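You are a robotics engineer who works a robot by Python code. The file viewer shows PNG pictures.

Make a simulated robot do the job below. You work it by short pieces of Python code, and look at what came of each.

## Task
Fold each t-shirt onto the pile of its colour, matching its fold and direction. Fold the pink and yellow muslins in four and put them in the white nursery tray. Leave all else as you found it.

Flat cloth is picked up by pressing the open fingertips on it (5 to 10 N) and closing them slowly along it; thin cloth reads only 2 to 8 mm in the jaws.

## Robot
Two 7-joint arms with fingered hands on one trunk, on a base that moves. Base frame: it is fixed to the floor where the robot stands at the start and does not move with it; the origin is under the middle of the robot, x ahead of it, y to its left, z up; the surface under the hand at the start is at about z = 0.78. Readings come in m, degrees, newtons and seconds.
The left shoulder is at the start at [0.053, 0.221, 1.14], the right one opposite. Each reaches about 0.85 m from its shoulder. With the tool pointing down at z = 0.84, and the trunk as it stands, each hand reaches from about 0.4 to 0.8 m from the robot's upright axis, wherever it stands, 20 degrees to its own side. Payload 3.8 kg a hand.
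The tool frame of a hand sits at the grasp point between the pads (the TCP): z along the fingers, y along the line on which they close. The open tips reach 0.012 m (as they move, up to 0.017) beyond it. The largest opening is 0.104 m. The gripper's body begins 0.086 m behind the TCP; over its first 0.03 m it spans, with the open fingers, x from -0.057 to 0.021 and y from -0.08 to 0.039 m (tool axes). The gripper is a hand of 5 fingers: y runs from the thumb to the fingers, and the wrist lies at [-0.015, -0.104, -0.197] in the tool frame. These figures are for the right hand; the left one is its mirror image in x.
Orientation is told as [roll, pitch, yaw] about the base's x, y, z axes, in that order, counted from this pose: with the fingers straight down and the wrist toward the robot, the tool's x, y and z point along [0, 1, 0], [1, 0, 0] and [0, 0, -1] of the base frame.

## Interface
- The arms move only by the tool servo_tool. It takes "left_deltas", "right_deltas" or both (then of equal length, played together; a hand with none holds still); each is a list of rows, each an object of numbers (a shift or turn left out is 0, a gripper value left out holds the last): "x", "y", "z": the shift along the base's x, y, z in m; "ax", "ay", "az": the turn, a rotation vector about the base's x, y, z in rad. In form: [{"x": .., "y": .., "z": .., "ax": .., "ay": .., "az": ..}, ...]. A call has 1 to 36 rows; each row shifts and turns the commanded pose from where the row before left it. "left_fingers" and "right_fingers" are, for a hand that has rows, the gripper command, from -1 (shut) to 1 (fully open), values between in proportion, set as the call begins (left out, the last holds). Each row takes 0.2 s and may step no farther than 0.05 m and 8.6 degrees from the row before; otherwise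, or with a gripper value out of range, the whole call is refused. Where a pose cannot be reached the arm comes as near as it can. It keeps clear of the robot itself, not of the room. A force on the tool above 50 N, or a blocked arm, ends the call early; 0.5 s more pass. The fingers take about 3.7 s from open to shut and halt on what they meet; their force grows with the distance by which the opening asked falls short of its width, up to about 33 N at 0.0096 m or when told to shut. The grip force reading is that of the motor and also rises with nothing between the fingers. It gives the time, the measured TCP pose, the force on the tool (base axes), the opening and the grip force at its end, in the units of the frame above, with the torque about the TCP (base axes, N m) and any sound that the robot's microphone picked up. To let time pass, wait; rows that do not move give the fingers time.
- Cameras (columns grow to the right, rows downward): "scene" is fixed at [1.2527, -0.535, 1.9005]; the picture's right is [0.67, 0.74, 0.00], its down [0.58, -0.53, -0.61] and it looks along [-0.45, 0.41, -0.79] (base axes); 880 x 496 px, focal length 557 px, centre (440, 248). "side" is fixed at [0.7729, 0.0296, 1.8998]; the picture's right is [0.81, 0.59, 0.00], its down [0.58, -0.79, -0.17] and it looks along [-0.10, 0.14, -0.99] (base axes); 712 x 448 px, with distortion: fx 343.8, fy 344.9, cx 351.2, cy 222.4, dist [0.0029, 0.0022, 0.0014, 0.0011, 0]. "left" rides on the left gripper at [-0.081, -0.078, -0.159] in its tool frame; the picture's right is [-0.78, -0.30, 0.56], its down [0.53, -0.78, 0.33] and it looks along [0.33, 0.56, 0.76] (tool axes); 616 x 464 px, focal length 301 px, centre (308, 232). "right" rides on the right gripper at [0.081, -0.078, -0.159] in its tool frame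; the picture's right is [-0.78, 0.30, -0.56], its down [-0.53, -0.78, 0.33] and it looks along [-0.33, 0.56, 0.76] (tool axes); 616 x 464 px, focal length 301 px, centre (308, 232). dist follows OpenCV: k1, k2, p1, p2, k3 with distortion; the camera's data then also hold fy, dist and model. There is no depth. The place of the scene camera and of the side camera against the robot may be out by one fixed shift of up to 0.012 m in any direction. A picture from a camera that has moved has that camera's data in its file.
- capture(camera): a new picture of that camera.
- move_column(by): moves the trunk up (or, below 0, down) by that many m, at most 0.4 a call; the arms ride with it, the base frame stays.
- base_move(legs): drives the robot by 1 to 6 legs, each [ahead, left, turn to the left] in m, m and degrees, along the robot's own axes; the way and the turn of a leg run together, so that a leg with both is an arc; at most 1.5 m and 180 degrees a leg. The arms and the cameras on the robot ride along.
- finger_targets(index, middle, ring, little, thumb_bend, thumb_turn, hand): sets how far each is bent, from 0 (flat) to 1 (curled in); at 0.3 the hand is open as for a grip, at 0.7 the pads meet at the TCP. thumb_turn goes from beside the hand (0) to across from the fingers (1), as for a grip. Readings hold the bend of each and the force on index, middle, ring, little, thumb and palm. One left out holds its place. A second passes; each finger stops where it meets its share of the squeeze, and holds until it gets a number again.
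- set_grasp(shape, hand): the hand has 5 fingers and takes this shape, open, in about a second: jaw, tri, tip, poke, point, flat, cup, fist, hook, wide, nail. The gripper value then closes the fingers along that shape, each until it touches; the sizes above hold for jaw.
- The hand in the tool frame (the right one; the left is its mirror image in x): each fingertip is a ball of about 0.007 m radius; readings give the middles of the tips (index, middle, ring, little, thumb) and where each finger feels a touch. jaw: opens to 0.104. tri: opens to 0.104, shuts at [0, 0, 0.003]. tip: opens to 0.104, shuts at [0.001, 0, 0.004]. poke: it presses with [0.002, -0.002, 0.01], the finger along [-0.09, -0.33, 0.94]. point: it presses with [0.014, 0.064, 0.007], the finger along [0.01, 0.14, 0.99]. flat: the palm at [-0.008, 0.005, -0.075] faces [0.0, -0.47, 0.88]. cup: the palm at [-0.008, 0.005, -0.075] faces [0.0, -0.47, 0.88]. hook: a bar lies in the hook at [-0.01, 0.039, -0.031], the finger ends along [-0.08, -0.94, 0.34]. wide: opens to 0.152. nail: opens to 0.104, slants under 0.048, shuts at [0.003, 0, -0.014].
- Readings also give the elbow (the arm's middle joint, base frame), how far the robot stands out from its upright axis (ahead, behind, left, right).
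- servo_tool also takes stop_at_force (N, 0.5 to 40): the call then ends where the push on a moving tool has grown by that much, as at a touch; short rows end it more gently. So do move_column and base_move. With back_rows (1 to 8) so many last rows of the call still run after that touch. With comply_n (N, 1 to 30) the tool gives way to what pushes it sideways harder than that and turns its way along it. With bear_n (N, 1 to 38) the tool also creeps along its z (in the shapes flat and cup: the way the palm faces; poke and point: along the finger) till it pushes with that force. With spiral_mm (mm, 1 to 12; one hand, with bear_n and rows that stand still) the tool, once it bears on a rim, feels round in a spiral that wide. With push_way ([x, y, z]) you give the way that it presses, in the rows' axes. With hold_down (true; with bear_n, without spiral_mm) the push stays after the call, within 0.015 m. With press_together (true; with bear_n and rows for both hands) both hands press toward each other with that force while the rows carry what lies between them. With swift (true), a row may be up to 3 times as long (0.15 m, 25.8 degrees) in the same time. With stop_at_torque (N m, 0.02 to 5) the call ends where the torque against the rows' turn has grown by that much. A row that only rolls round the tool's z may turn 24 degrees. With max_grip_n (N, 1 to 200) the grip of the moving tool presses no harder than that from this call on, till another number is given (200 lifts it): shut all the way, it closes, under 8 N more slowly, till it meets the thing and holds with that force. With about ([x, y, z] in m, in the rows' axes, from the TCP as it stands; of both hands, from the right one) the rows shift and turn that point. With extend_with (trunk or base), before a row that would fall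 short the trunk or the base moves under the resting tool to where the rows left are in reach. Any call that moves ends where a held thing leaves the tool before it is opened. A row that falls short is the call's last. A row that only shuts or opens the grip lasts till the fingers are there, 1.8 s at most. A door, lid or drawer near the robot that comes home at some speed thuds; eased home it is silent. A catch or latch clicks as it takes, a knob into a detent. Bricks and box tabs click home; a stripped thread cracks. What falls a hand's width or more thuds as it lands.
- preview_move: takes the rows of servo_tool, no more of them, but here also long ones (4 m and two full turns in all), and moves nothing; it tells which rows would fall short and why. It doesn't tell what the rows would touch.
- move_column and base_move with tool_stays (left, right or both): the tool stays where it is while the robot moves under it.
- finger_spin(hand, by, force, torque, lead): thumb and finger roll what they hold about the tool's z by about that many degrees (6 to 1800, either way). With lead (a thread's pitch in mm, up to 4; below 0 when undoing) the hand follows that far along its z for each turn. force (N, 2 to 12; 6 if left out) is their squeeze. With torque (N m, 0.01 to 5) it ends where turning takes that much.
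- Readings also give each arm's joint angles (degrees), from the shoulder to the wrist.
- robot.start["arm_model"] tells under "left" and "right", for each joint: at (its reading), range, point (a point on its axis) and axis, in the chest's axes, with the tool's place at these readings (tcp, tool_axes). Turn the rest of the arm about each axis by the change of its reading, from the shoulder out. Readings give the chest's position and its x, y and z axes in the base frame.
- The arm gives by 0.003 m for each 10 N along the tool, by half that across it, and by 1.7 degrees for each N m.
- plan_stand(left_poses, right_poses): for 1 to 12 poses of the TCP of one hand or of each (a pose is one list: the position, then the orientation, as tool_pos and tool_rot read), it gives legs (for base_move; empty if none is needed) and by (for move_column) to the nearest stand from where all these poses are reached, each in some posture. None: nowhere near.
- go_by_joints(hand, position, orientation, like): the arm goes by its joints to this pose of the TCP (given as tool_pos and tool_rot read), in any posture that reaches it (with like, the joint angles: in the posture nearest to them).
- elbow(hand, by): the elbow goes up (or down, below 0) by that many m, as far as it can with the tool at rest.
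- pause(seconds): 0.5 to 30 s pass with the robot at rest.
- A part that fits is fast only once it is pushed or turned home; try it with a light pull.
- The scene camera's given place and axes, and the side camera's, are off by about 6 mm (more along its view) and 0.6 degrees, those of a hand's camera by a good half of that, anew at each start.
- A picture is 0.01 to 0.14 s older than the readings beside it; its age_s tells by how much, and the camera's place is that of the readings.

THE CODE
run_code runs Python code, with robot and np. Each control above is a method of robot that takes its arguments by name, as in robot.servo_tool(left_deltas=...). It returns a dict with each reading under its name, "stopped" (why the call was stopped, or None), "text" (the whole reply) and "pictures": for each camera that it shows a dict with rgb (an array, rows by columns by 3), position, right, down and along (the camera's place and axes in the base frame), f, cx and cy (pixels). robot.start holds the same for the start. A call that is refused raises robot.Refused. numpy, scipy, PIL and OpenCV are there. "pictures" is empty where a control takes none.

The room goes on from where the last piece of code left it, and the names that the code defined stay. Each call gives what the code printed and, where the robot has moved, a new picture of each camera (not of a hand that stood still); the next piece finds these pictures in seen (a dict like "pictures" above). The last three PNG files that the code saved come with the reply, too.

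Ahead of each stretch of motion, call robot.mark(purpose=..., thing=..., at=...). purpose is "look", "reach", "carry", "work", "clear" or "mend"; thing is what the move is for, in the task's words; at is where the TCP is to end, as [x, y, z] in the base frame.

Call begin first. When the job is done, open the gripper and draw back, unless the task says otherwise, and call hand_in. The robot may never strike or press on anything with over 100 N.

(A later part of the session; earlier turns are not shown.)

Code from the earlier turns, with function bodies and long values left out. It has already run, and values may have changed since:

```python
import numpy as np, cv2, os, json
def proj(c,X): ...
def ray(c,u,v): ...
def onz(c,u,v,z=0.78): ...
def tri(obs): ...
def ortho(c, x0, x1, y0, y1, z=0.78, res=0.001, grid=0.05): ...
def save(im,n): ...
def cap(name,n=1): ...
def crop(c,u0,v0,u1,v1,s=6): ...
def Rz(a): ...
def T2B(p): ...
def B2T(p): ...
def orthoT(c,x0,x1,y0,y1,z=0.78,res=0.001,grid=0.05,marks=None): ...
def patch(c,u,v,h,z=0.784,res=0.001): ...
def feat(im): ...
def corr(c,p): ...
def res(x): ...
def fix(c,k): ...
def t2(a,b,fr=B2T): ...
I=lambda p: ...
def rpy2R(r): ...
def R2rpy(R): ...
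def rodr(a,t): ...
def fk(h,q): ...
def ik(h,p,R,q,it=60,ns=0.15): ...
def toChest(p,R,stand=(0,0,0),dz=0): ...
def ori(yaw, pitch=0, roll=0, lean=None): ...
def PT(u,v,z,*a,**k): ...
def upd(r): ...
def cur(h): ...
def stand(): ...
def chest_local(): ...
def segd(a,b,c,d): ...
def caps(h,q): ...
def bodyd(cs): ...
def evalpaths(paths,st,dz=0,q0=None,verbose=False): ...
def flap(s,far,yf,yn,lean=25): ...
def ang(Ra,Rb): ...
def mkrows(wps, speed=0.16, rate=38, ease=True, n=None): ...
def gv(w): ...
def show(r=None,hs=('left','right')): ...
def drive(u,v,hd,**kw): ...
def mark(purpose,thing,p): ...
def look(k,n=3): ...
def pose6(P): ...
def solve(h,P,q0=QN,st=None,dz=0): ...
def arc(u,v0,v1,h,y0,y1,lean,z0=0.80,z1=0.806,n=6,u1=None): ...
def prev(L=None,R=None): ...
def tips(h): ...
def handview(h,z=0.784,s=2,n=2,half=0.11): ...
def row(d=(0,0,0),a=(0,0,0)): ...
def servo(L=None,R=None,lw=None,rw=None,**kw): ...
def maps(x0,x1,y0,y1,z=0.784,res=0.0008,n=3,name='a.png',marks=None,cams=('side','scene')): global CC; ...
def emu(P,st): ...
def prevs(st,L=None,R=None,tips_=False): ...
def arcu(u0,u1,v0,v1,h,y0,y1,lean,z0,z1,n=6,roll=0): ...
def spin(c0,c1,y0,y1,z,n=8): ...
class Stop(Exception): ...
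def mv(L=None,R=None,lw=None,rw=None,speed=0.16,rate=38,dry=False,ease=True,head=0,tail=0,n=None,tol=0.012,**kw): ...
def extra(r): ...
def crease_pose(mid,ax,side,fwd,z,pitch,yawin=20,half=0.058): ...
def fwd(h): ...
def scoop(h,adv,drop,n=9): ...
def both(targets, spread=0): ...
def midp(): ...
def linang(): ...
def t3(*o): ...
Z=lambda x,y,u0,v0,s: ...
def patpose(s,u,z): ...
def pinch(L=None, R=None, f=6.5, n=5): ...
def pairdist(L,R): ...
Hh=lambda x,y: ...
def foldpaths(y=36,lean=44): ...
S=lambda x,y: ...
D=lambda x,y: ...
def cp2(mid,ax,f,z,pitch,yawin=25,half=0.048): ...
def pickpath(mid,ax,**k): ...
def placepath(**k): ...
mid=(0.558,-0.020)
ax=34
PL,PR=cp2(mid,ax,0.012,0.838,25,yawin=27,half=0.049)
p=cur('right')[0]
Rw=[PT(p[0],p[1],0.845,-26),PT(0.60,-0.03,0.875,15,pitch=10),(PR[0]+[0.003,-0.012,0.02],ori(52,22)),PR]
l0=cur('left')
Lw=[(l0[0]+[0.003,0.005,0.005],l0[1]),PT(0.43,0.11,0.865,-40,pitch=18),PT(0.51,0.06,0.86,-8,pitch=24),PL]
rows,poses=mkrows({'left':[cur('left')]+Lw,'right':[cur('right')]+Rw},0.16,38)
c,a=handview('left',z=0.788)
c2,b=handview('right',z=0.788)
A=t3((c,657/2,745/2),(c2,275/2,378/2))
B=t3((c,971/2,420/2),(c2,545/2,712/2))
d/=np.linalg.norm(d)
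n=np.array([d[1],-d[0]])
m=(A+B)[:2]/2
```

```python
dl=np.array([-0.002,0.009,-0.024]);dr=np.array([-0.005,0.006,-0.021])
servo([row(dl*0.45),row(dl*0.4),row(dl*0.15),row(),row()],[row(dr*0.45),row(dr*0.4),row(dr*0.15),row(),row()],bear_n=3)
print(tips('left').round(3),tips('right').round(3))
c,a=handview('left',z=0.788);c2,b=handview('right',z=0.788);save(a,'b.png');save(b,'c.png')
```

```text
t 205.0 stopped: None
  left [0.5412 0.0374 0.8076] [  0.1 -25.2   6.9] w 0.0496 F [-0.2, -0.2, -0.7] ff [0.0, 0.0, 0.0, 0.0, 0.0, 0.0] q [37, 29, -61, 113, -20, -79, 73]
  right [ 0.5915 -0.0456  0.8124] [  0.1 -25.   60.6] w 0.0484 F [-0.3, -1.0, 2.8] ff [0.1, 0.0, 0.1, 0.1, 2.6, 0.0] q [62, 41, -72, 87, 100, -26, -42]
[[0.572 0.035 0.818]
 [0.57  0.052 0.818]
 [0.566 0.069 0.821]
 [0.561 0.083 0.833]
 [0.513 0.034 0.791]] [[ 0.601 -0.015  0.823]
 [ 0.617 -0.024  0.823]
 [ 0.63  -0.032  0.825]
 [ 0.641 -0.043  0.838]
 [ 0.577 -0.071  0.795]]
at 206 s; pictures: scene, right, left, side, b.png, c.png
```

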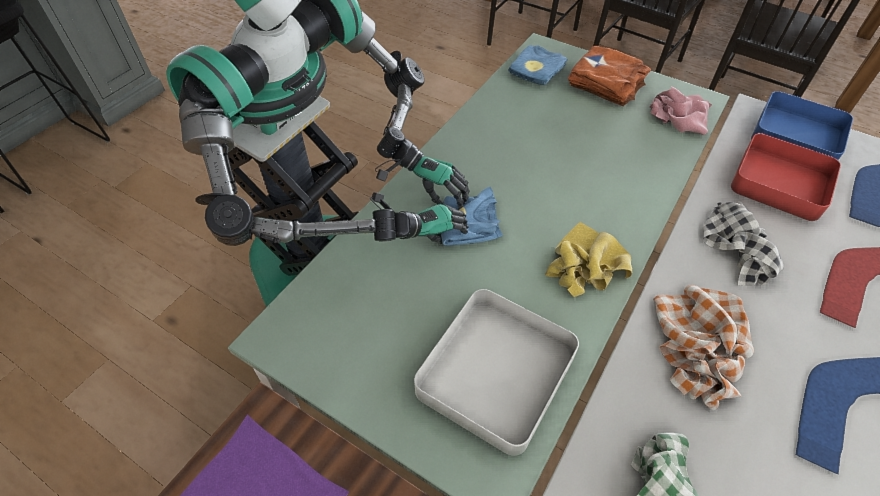

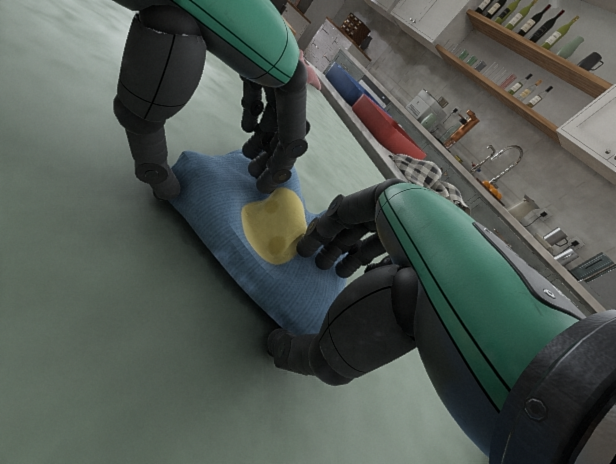

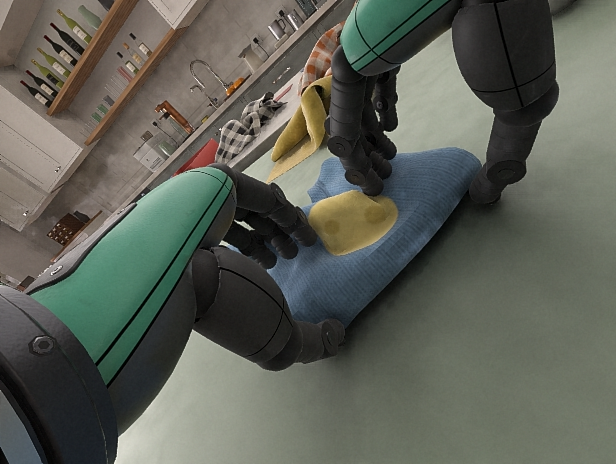

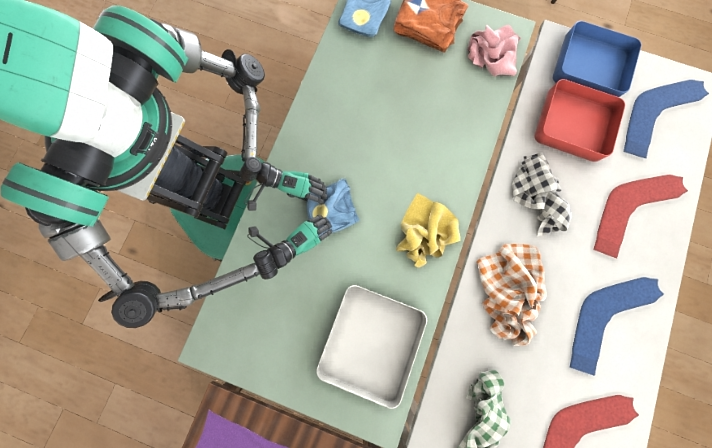

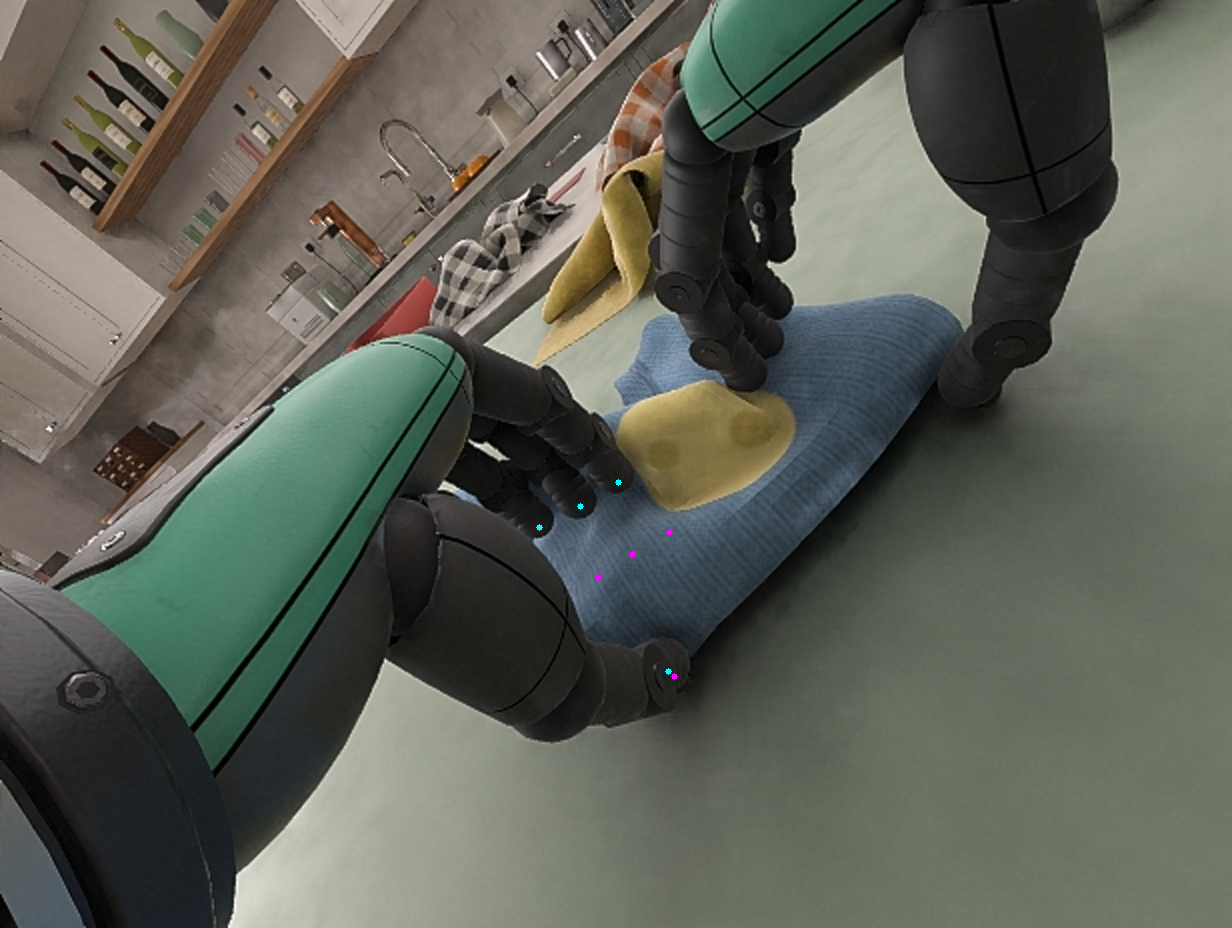

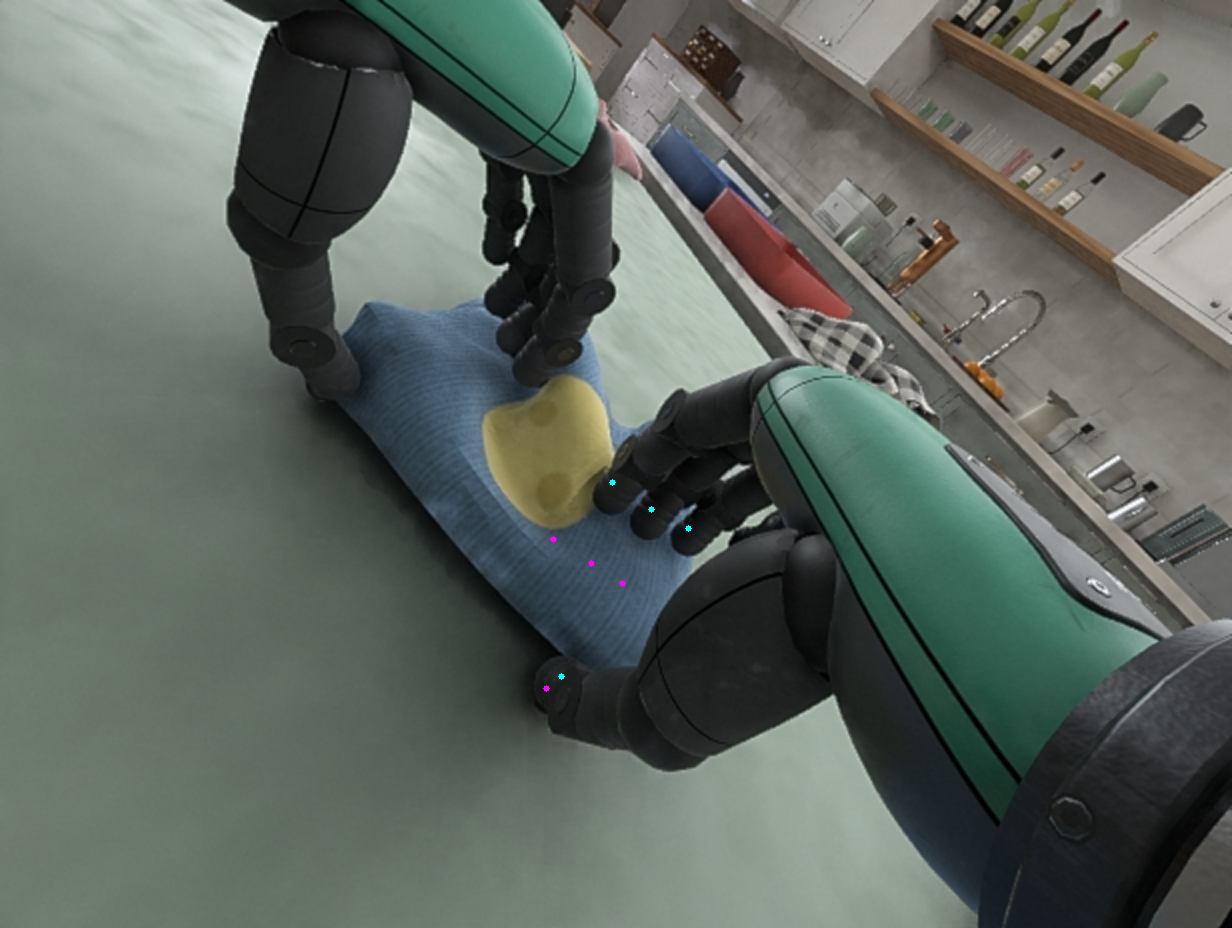

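```python
servo(scoop('left',0.016,0.012),scoop('right',0.018,0.0105),lw=0,rw=0,bear_n=4)
print(tips('left').round(3),tips('right').round(3))
c,a=handview('left',z=0.788);c2,b=handview('right',z=0.788);save(a,'b.png');save(b,'c.png')
maps(0.45,0.77,-0.12,0.20,0.795,0.0005)
print(midp(),linang())
```

```text
t 209.7 stopped: None
  left [0.5575 0.039  0.7976] [  0.  -25.4   6.9] w 0.0 F [-1.3, 0.2, 3.8] ff [0.0, 0.1, 0.0, 0.0, 0.0, 0.0] q [38, 28, -61, 109, -20, -76, 73]
  right [ 0.5994 -0.0301  0.8071] [  0.1 -25.3  60.8] w 0.0 F [-0.1, 1.2, 6.4] ff [0.0, 0.0, 0.1, 0.0, 2.9, 0.0] q [62, 37, -72, 83, 100, -26, -42]
[[0.564 0.033 0.795]
 [0.563 0.046 0.795]
 [0.556 0.067 0.797]
 [0.549 0.082 0.809]
 [0.547 0.037 0.79 ]] [[ 0.597 -0.022  0.804]
 [ 0.613 -0.03   0.805]
 [ 0.622 -0.043  0.807]
 [ 0.636 -0.055  0.819]
 [ 0.592 -0.041  0.797]]
[0.5784 0.0045 0.8024] (31.2, 0.0814)
at 212 s; pictures: scene, right, left, side, b.png, c.png, a.png
```

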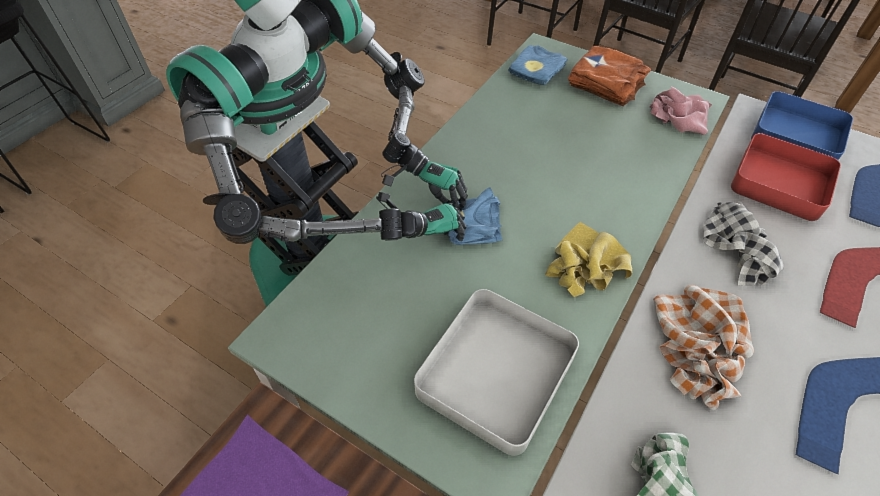

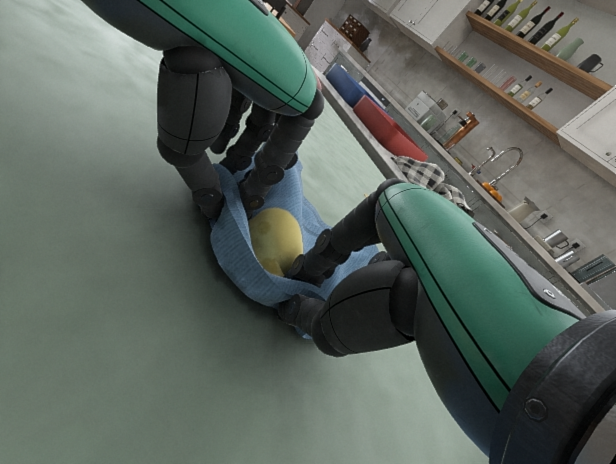

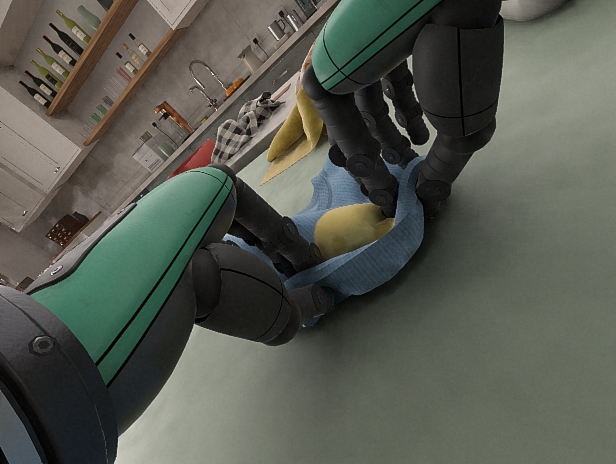

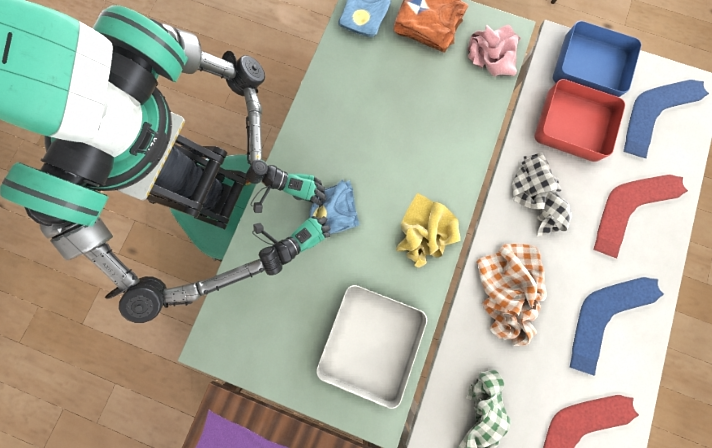

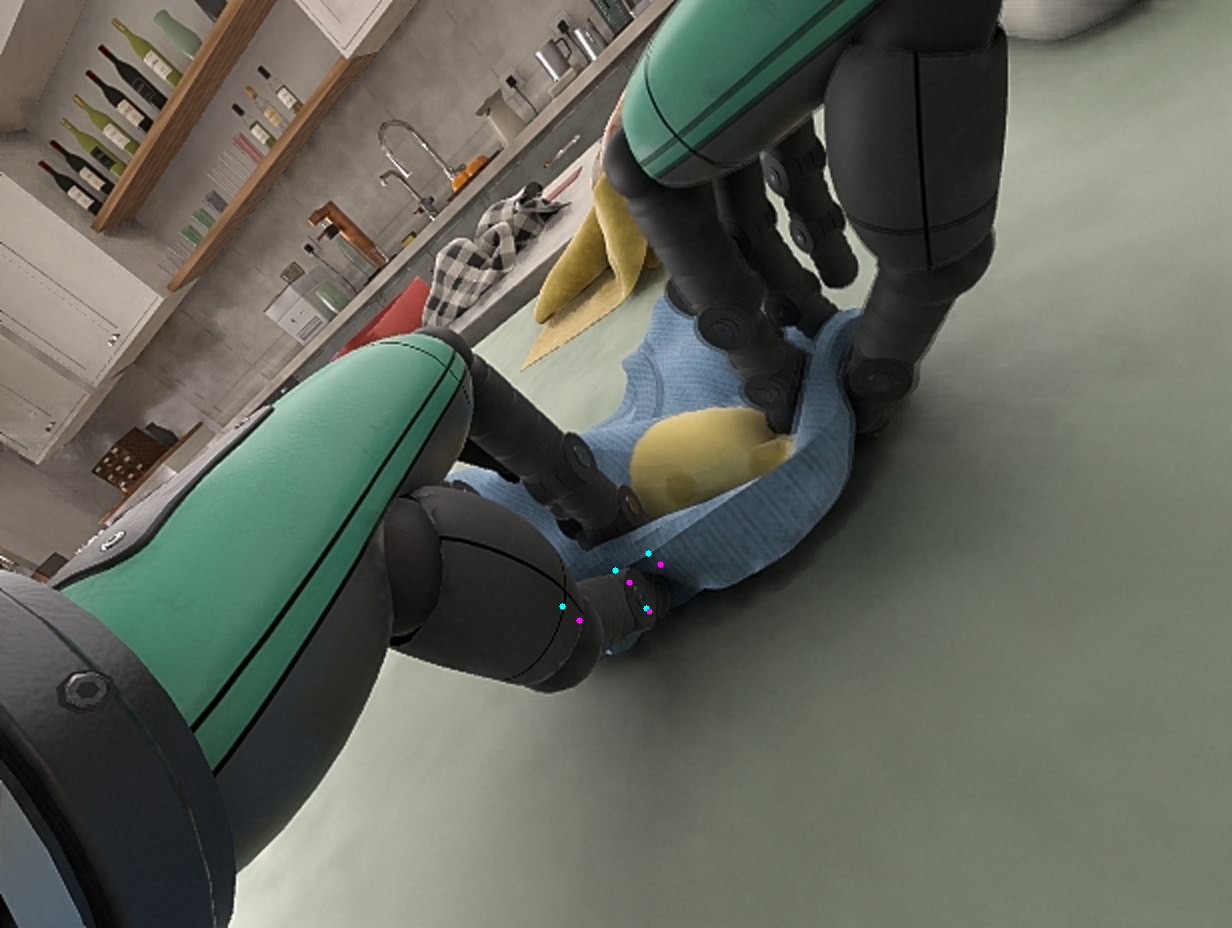

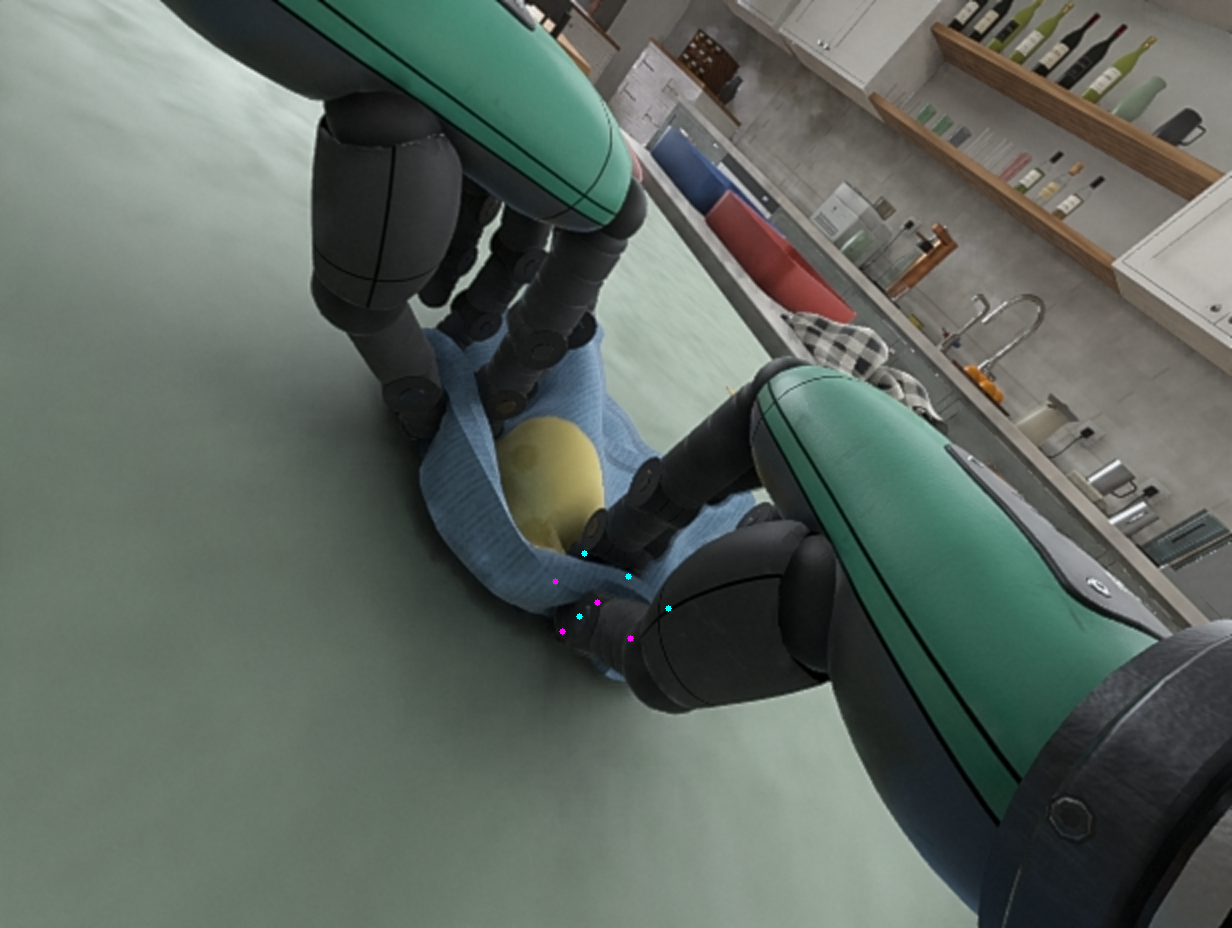

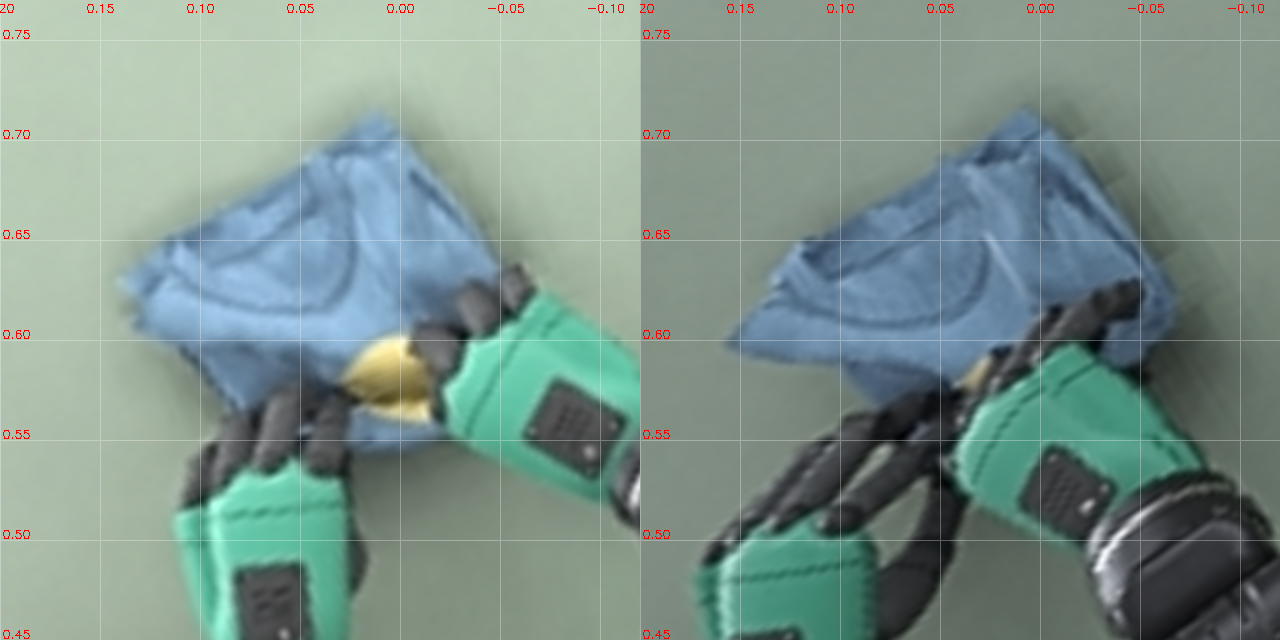

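```python
mark('carry','blue t-shirt',(np.array([0.46,0.69,0.845]),))
L,R=both([(0.586,0.008,0.835,0,-1),(0.612,0.015,0.90,0,-5),(0.63,-0.015,0.96,0,-9),(0.632,-0.06,0.99,0,-12)],spread=0.016)
mv(L=L,R=R,speed=0.12)
print(midp(),linang())
c,a=handview('left',z=0.788);c2,b=handview('right',z=0.788);save(a,'b.png');save(b,'c.png')
CC={k:look(k,4) for k in('side','scene')}
save(np.hstack([crop(CC['scene'],380,130,540,280,6),crop(CC['side'],260,160,400,310,6)]),'a.png')
```

```text
t 214.5 stopped: None
  left [ 0.6066 -0.0193  0.9828] [ -5.1 -14.2   8.6] w 0.0 F [1.4, -1.4, -0.5] ff [0.1, 0.1, 0.0, 0.1, 0.0, 0.1] q [63, 13, -50, 101, 9, -95, 59]
  right [ 0.6585 -0.1021  0.9913] [  6.2 -14.6  59. ] w 0.0 F [-1.3, 1.5, -0.2] ff [0.0, 0.0, 0.0, 0.0, 0.1, 0.0] q [87, 35, -68, 69, 107, -59, -33]
[ 0.6326 -0.0607  0.987 ] (32.1, 0.0981)
at 216 s; pictures: scene, right, left, side, b.png, c.png, a.png
```

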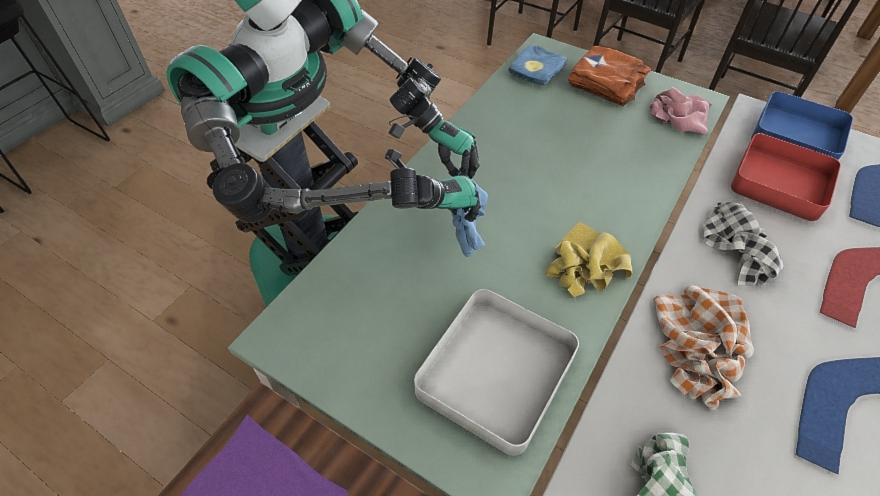

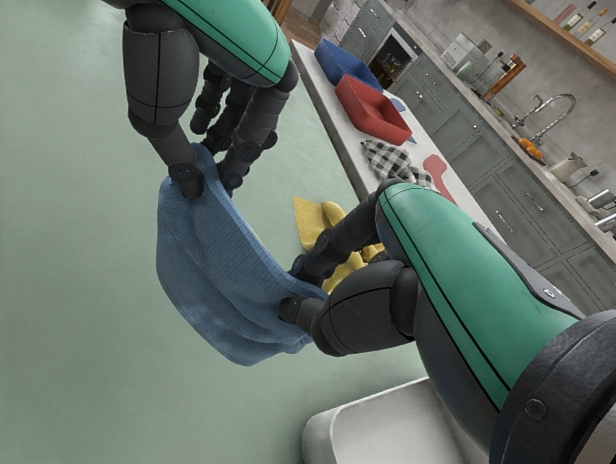

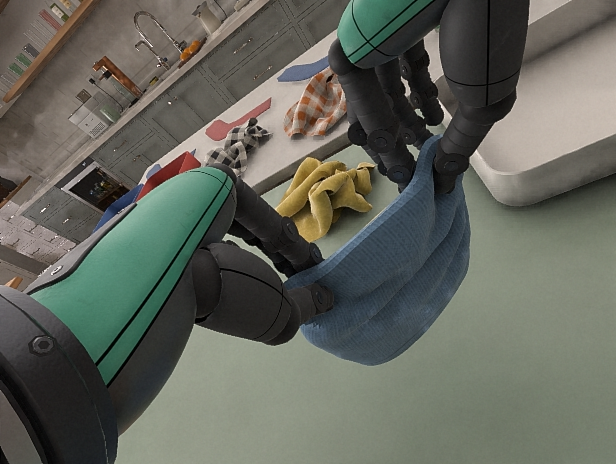

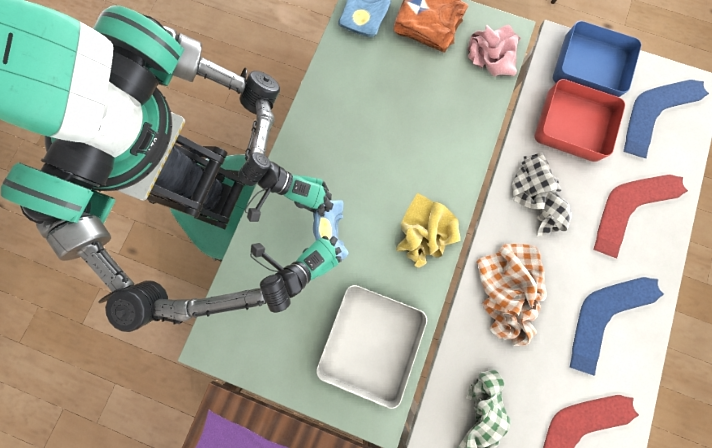

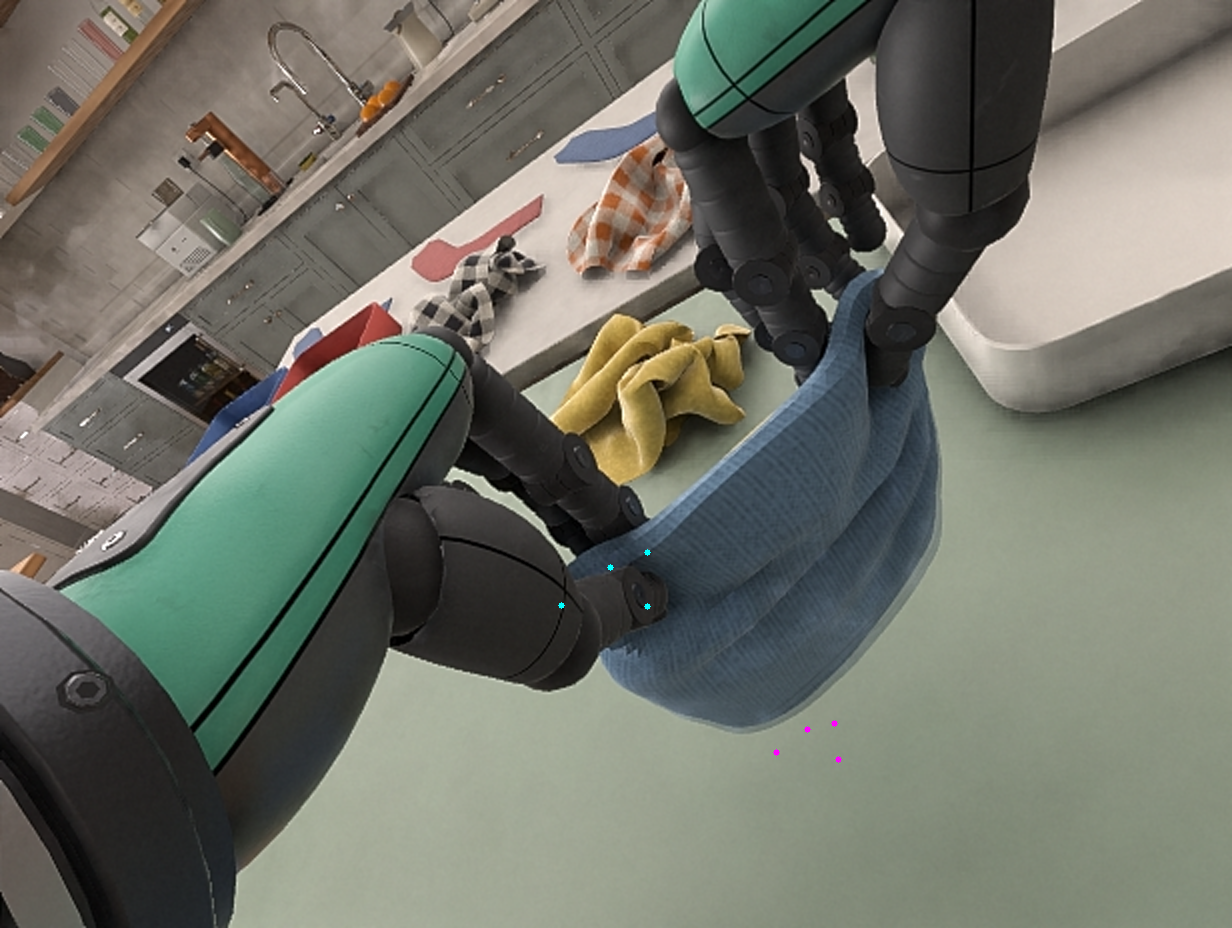

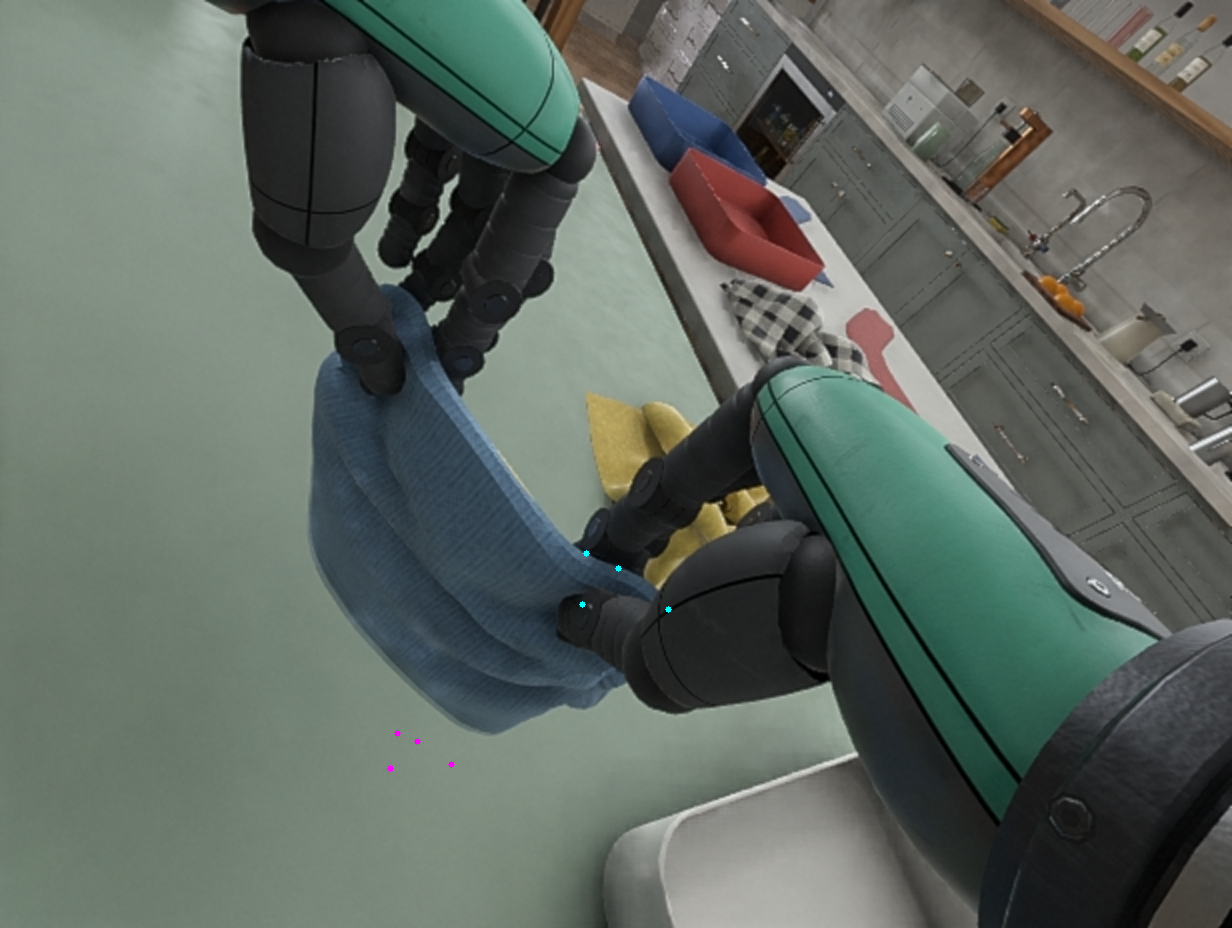

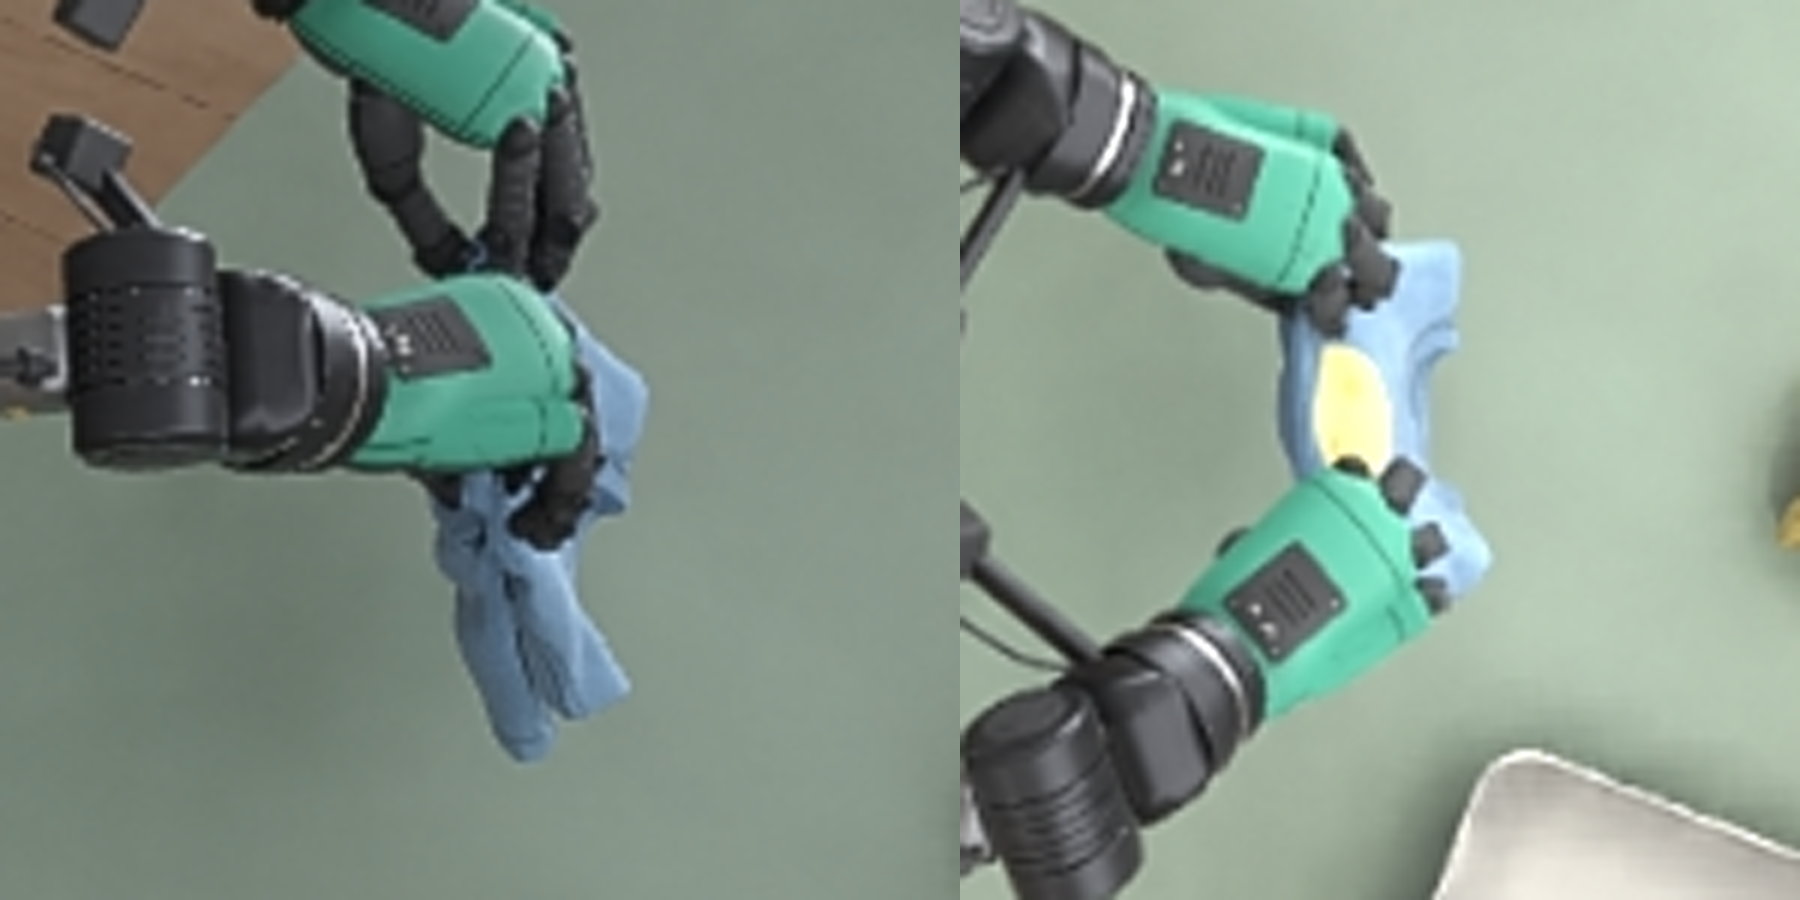

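```python
sc=CC['scene']
t3((sc,*Z(530,755,380,130,6)),(c2,490/2,733/2));t3((sc,*Z(630,688,380,130,6)),(CC['side'],*Z(1492-960,560,260,160,6)))
drive(0.055,0.265,58)
print(midp(),linang())
c,a=handview('left',z=0.816);c2,b=handview('right',z=0.816);save(a,'b.png');save(b,'c.png')
maps(0.30,0.66,0.58,0.92,0.816,0.0005)
```

```text
[ 0.684 -0.113  0.839] [[-0.1, 0.1], [0.2, -0.4]]
[ 0.718 -0.095  0.886] [[0.1, 0.0], [-0.1, 0.0]]
stand [ 0.053  0.268 58.65 ]
t 219.0 stopped: None
  left [0.3585 0.7757 0.9824] [ -5.2 -14.2  67. ] w 0.0 F [1.8, 0.3, -0.8] ff [0.0, 0.0, 0.0, 0.0, 0.0, 0.0] q [63, 13, -50, 101, 9, -95, 59]
  right [0.4557 0.7761 0.991 ] [  6.2 -14.5 117.3] w 0.0 F [-1.6, -0.5, 0.0] ff [0.0, 0.0, 0.0, 0.1, 0.0, 0.0] q [87, 35, -68, 69, 106, -59, -33]
[0.4071 0.7759 0.9867] (90.2, 0.0976)
at 221 s; pictures: scene, right, left, side, b.png, c.png, a.png
```

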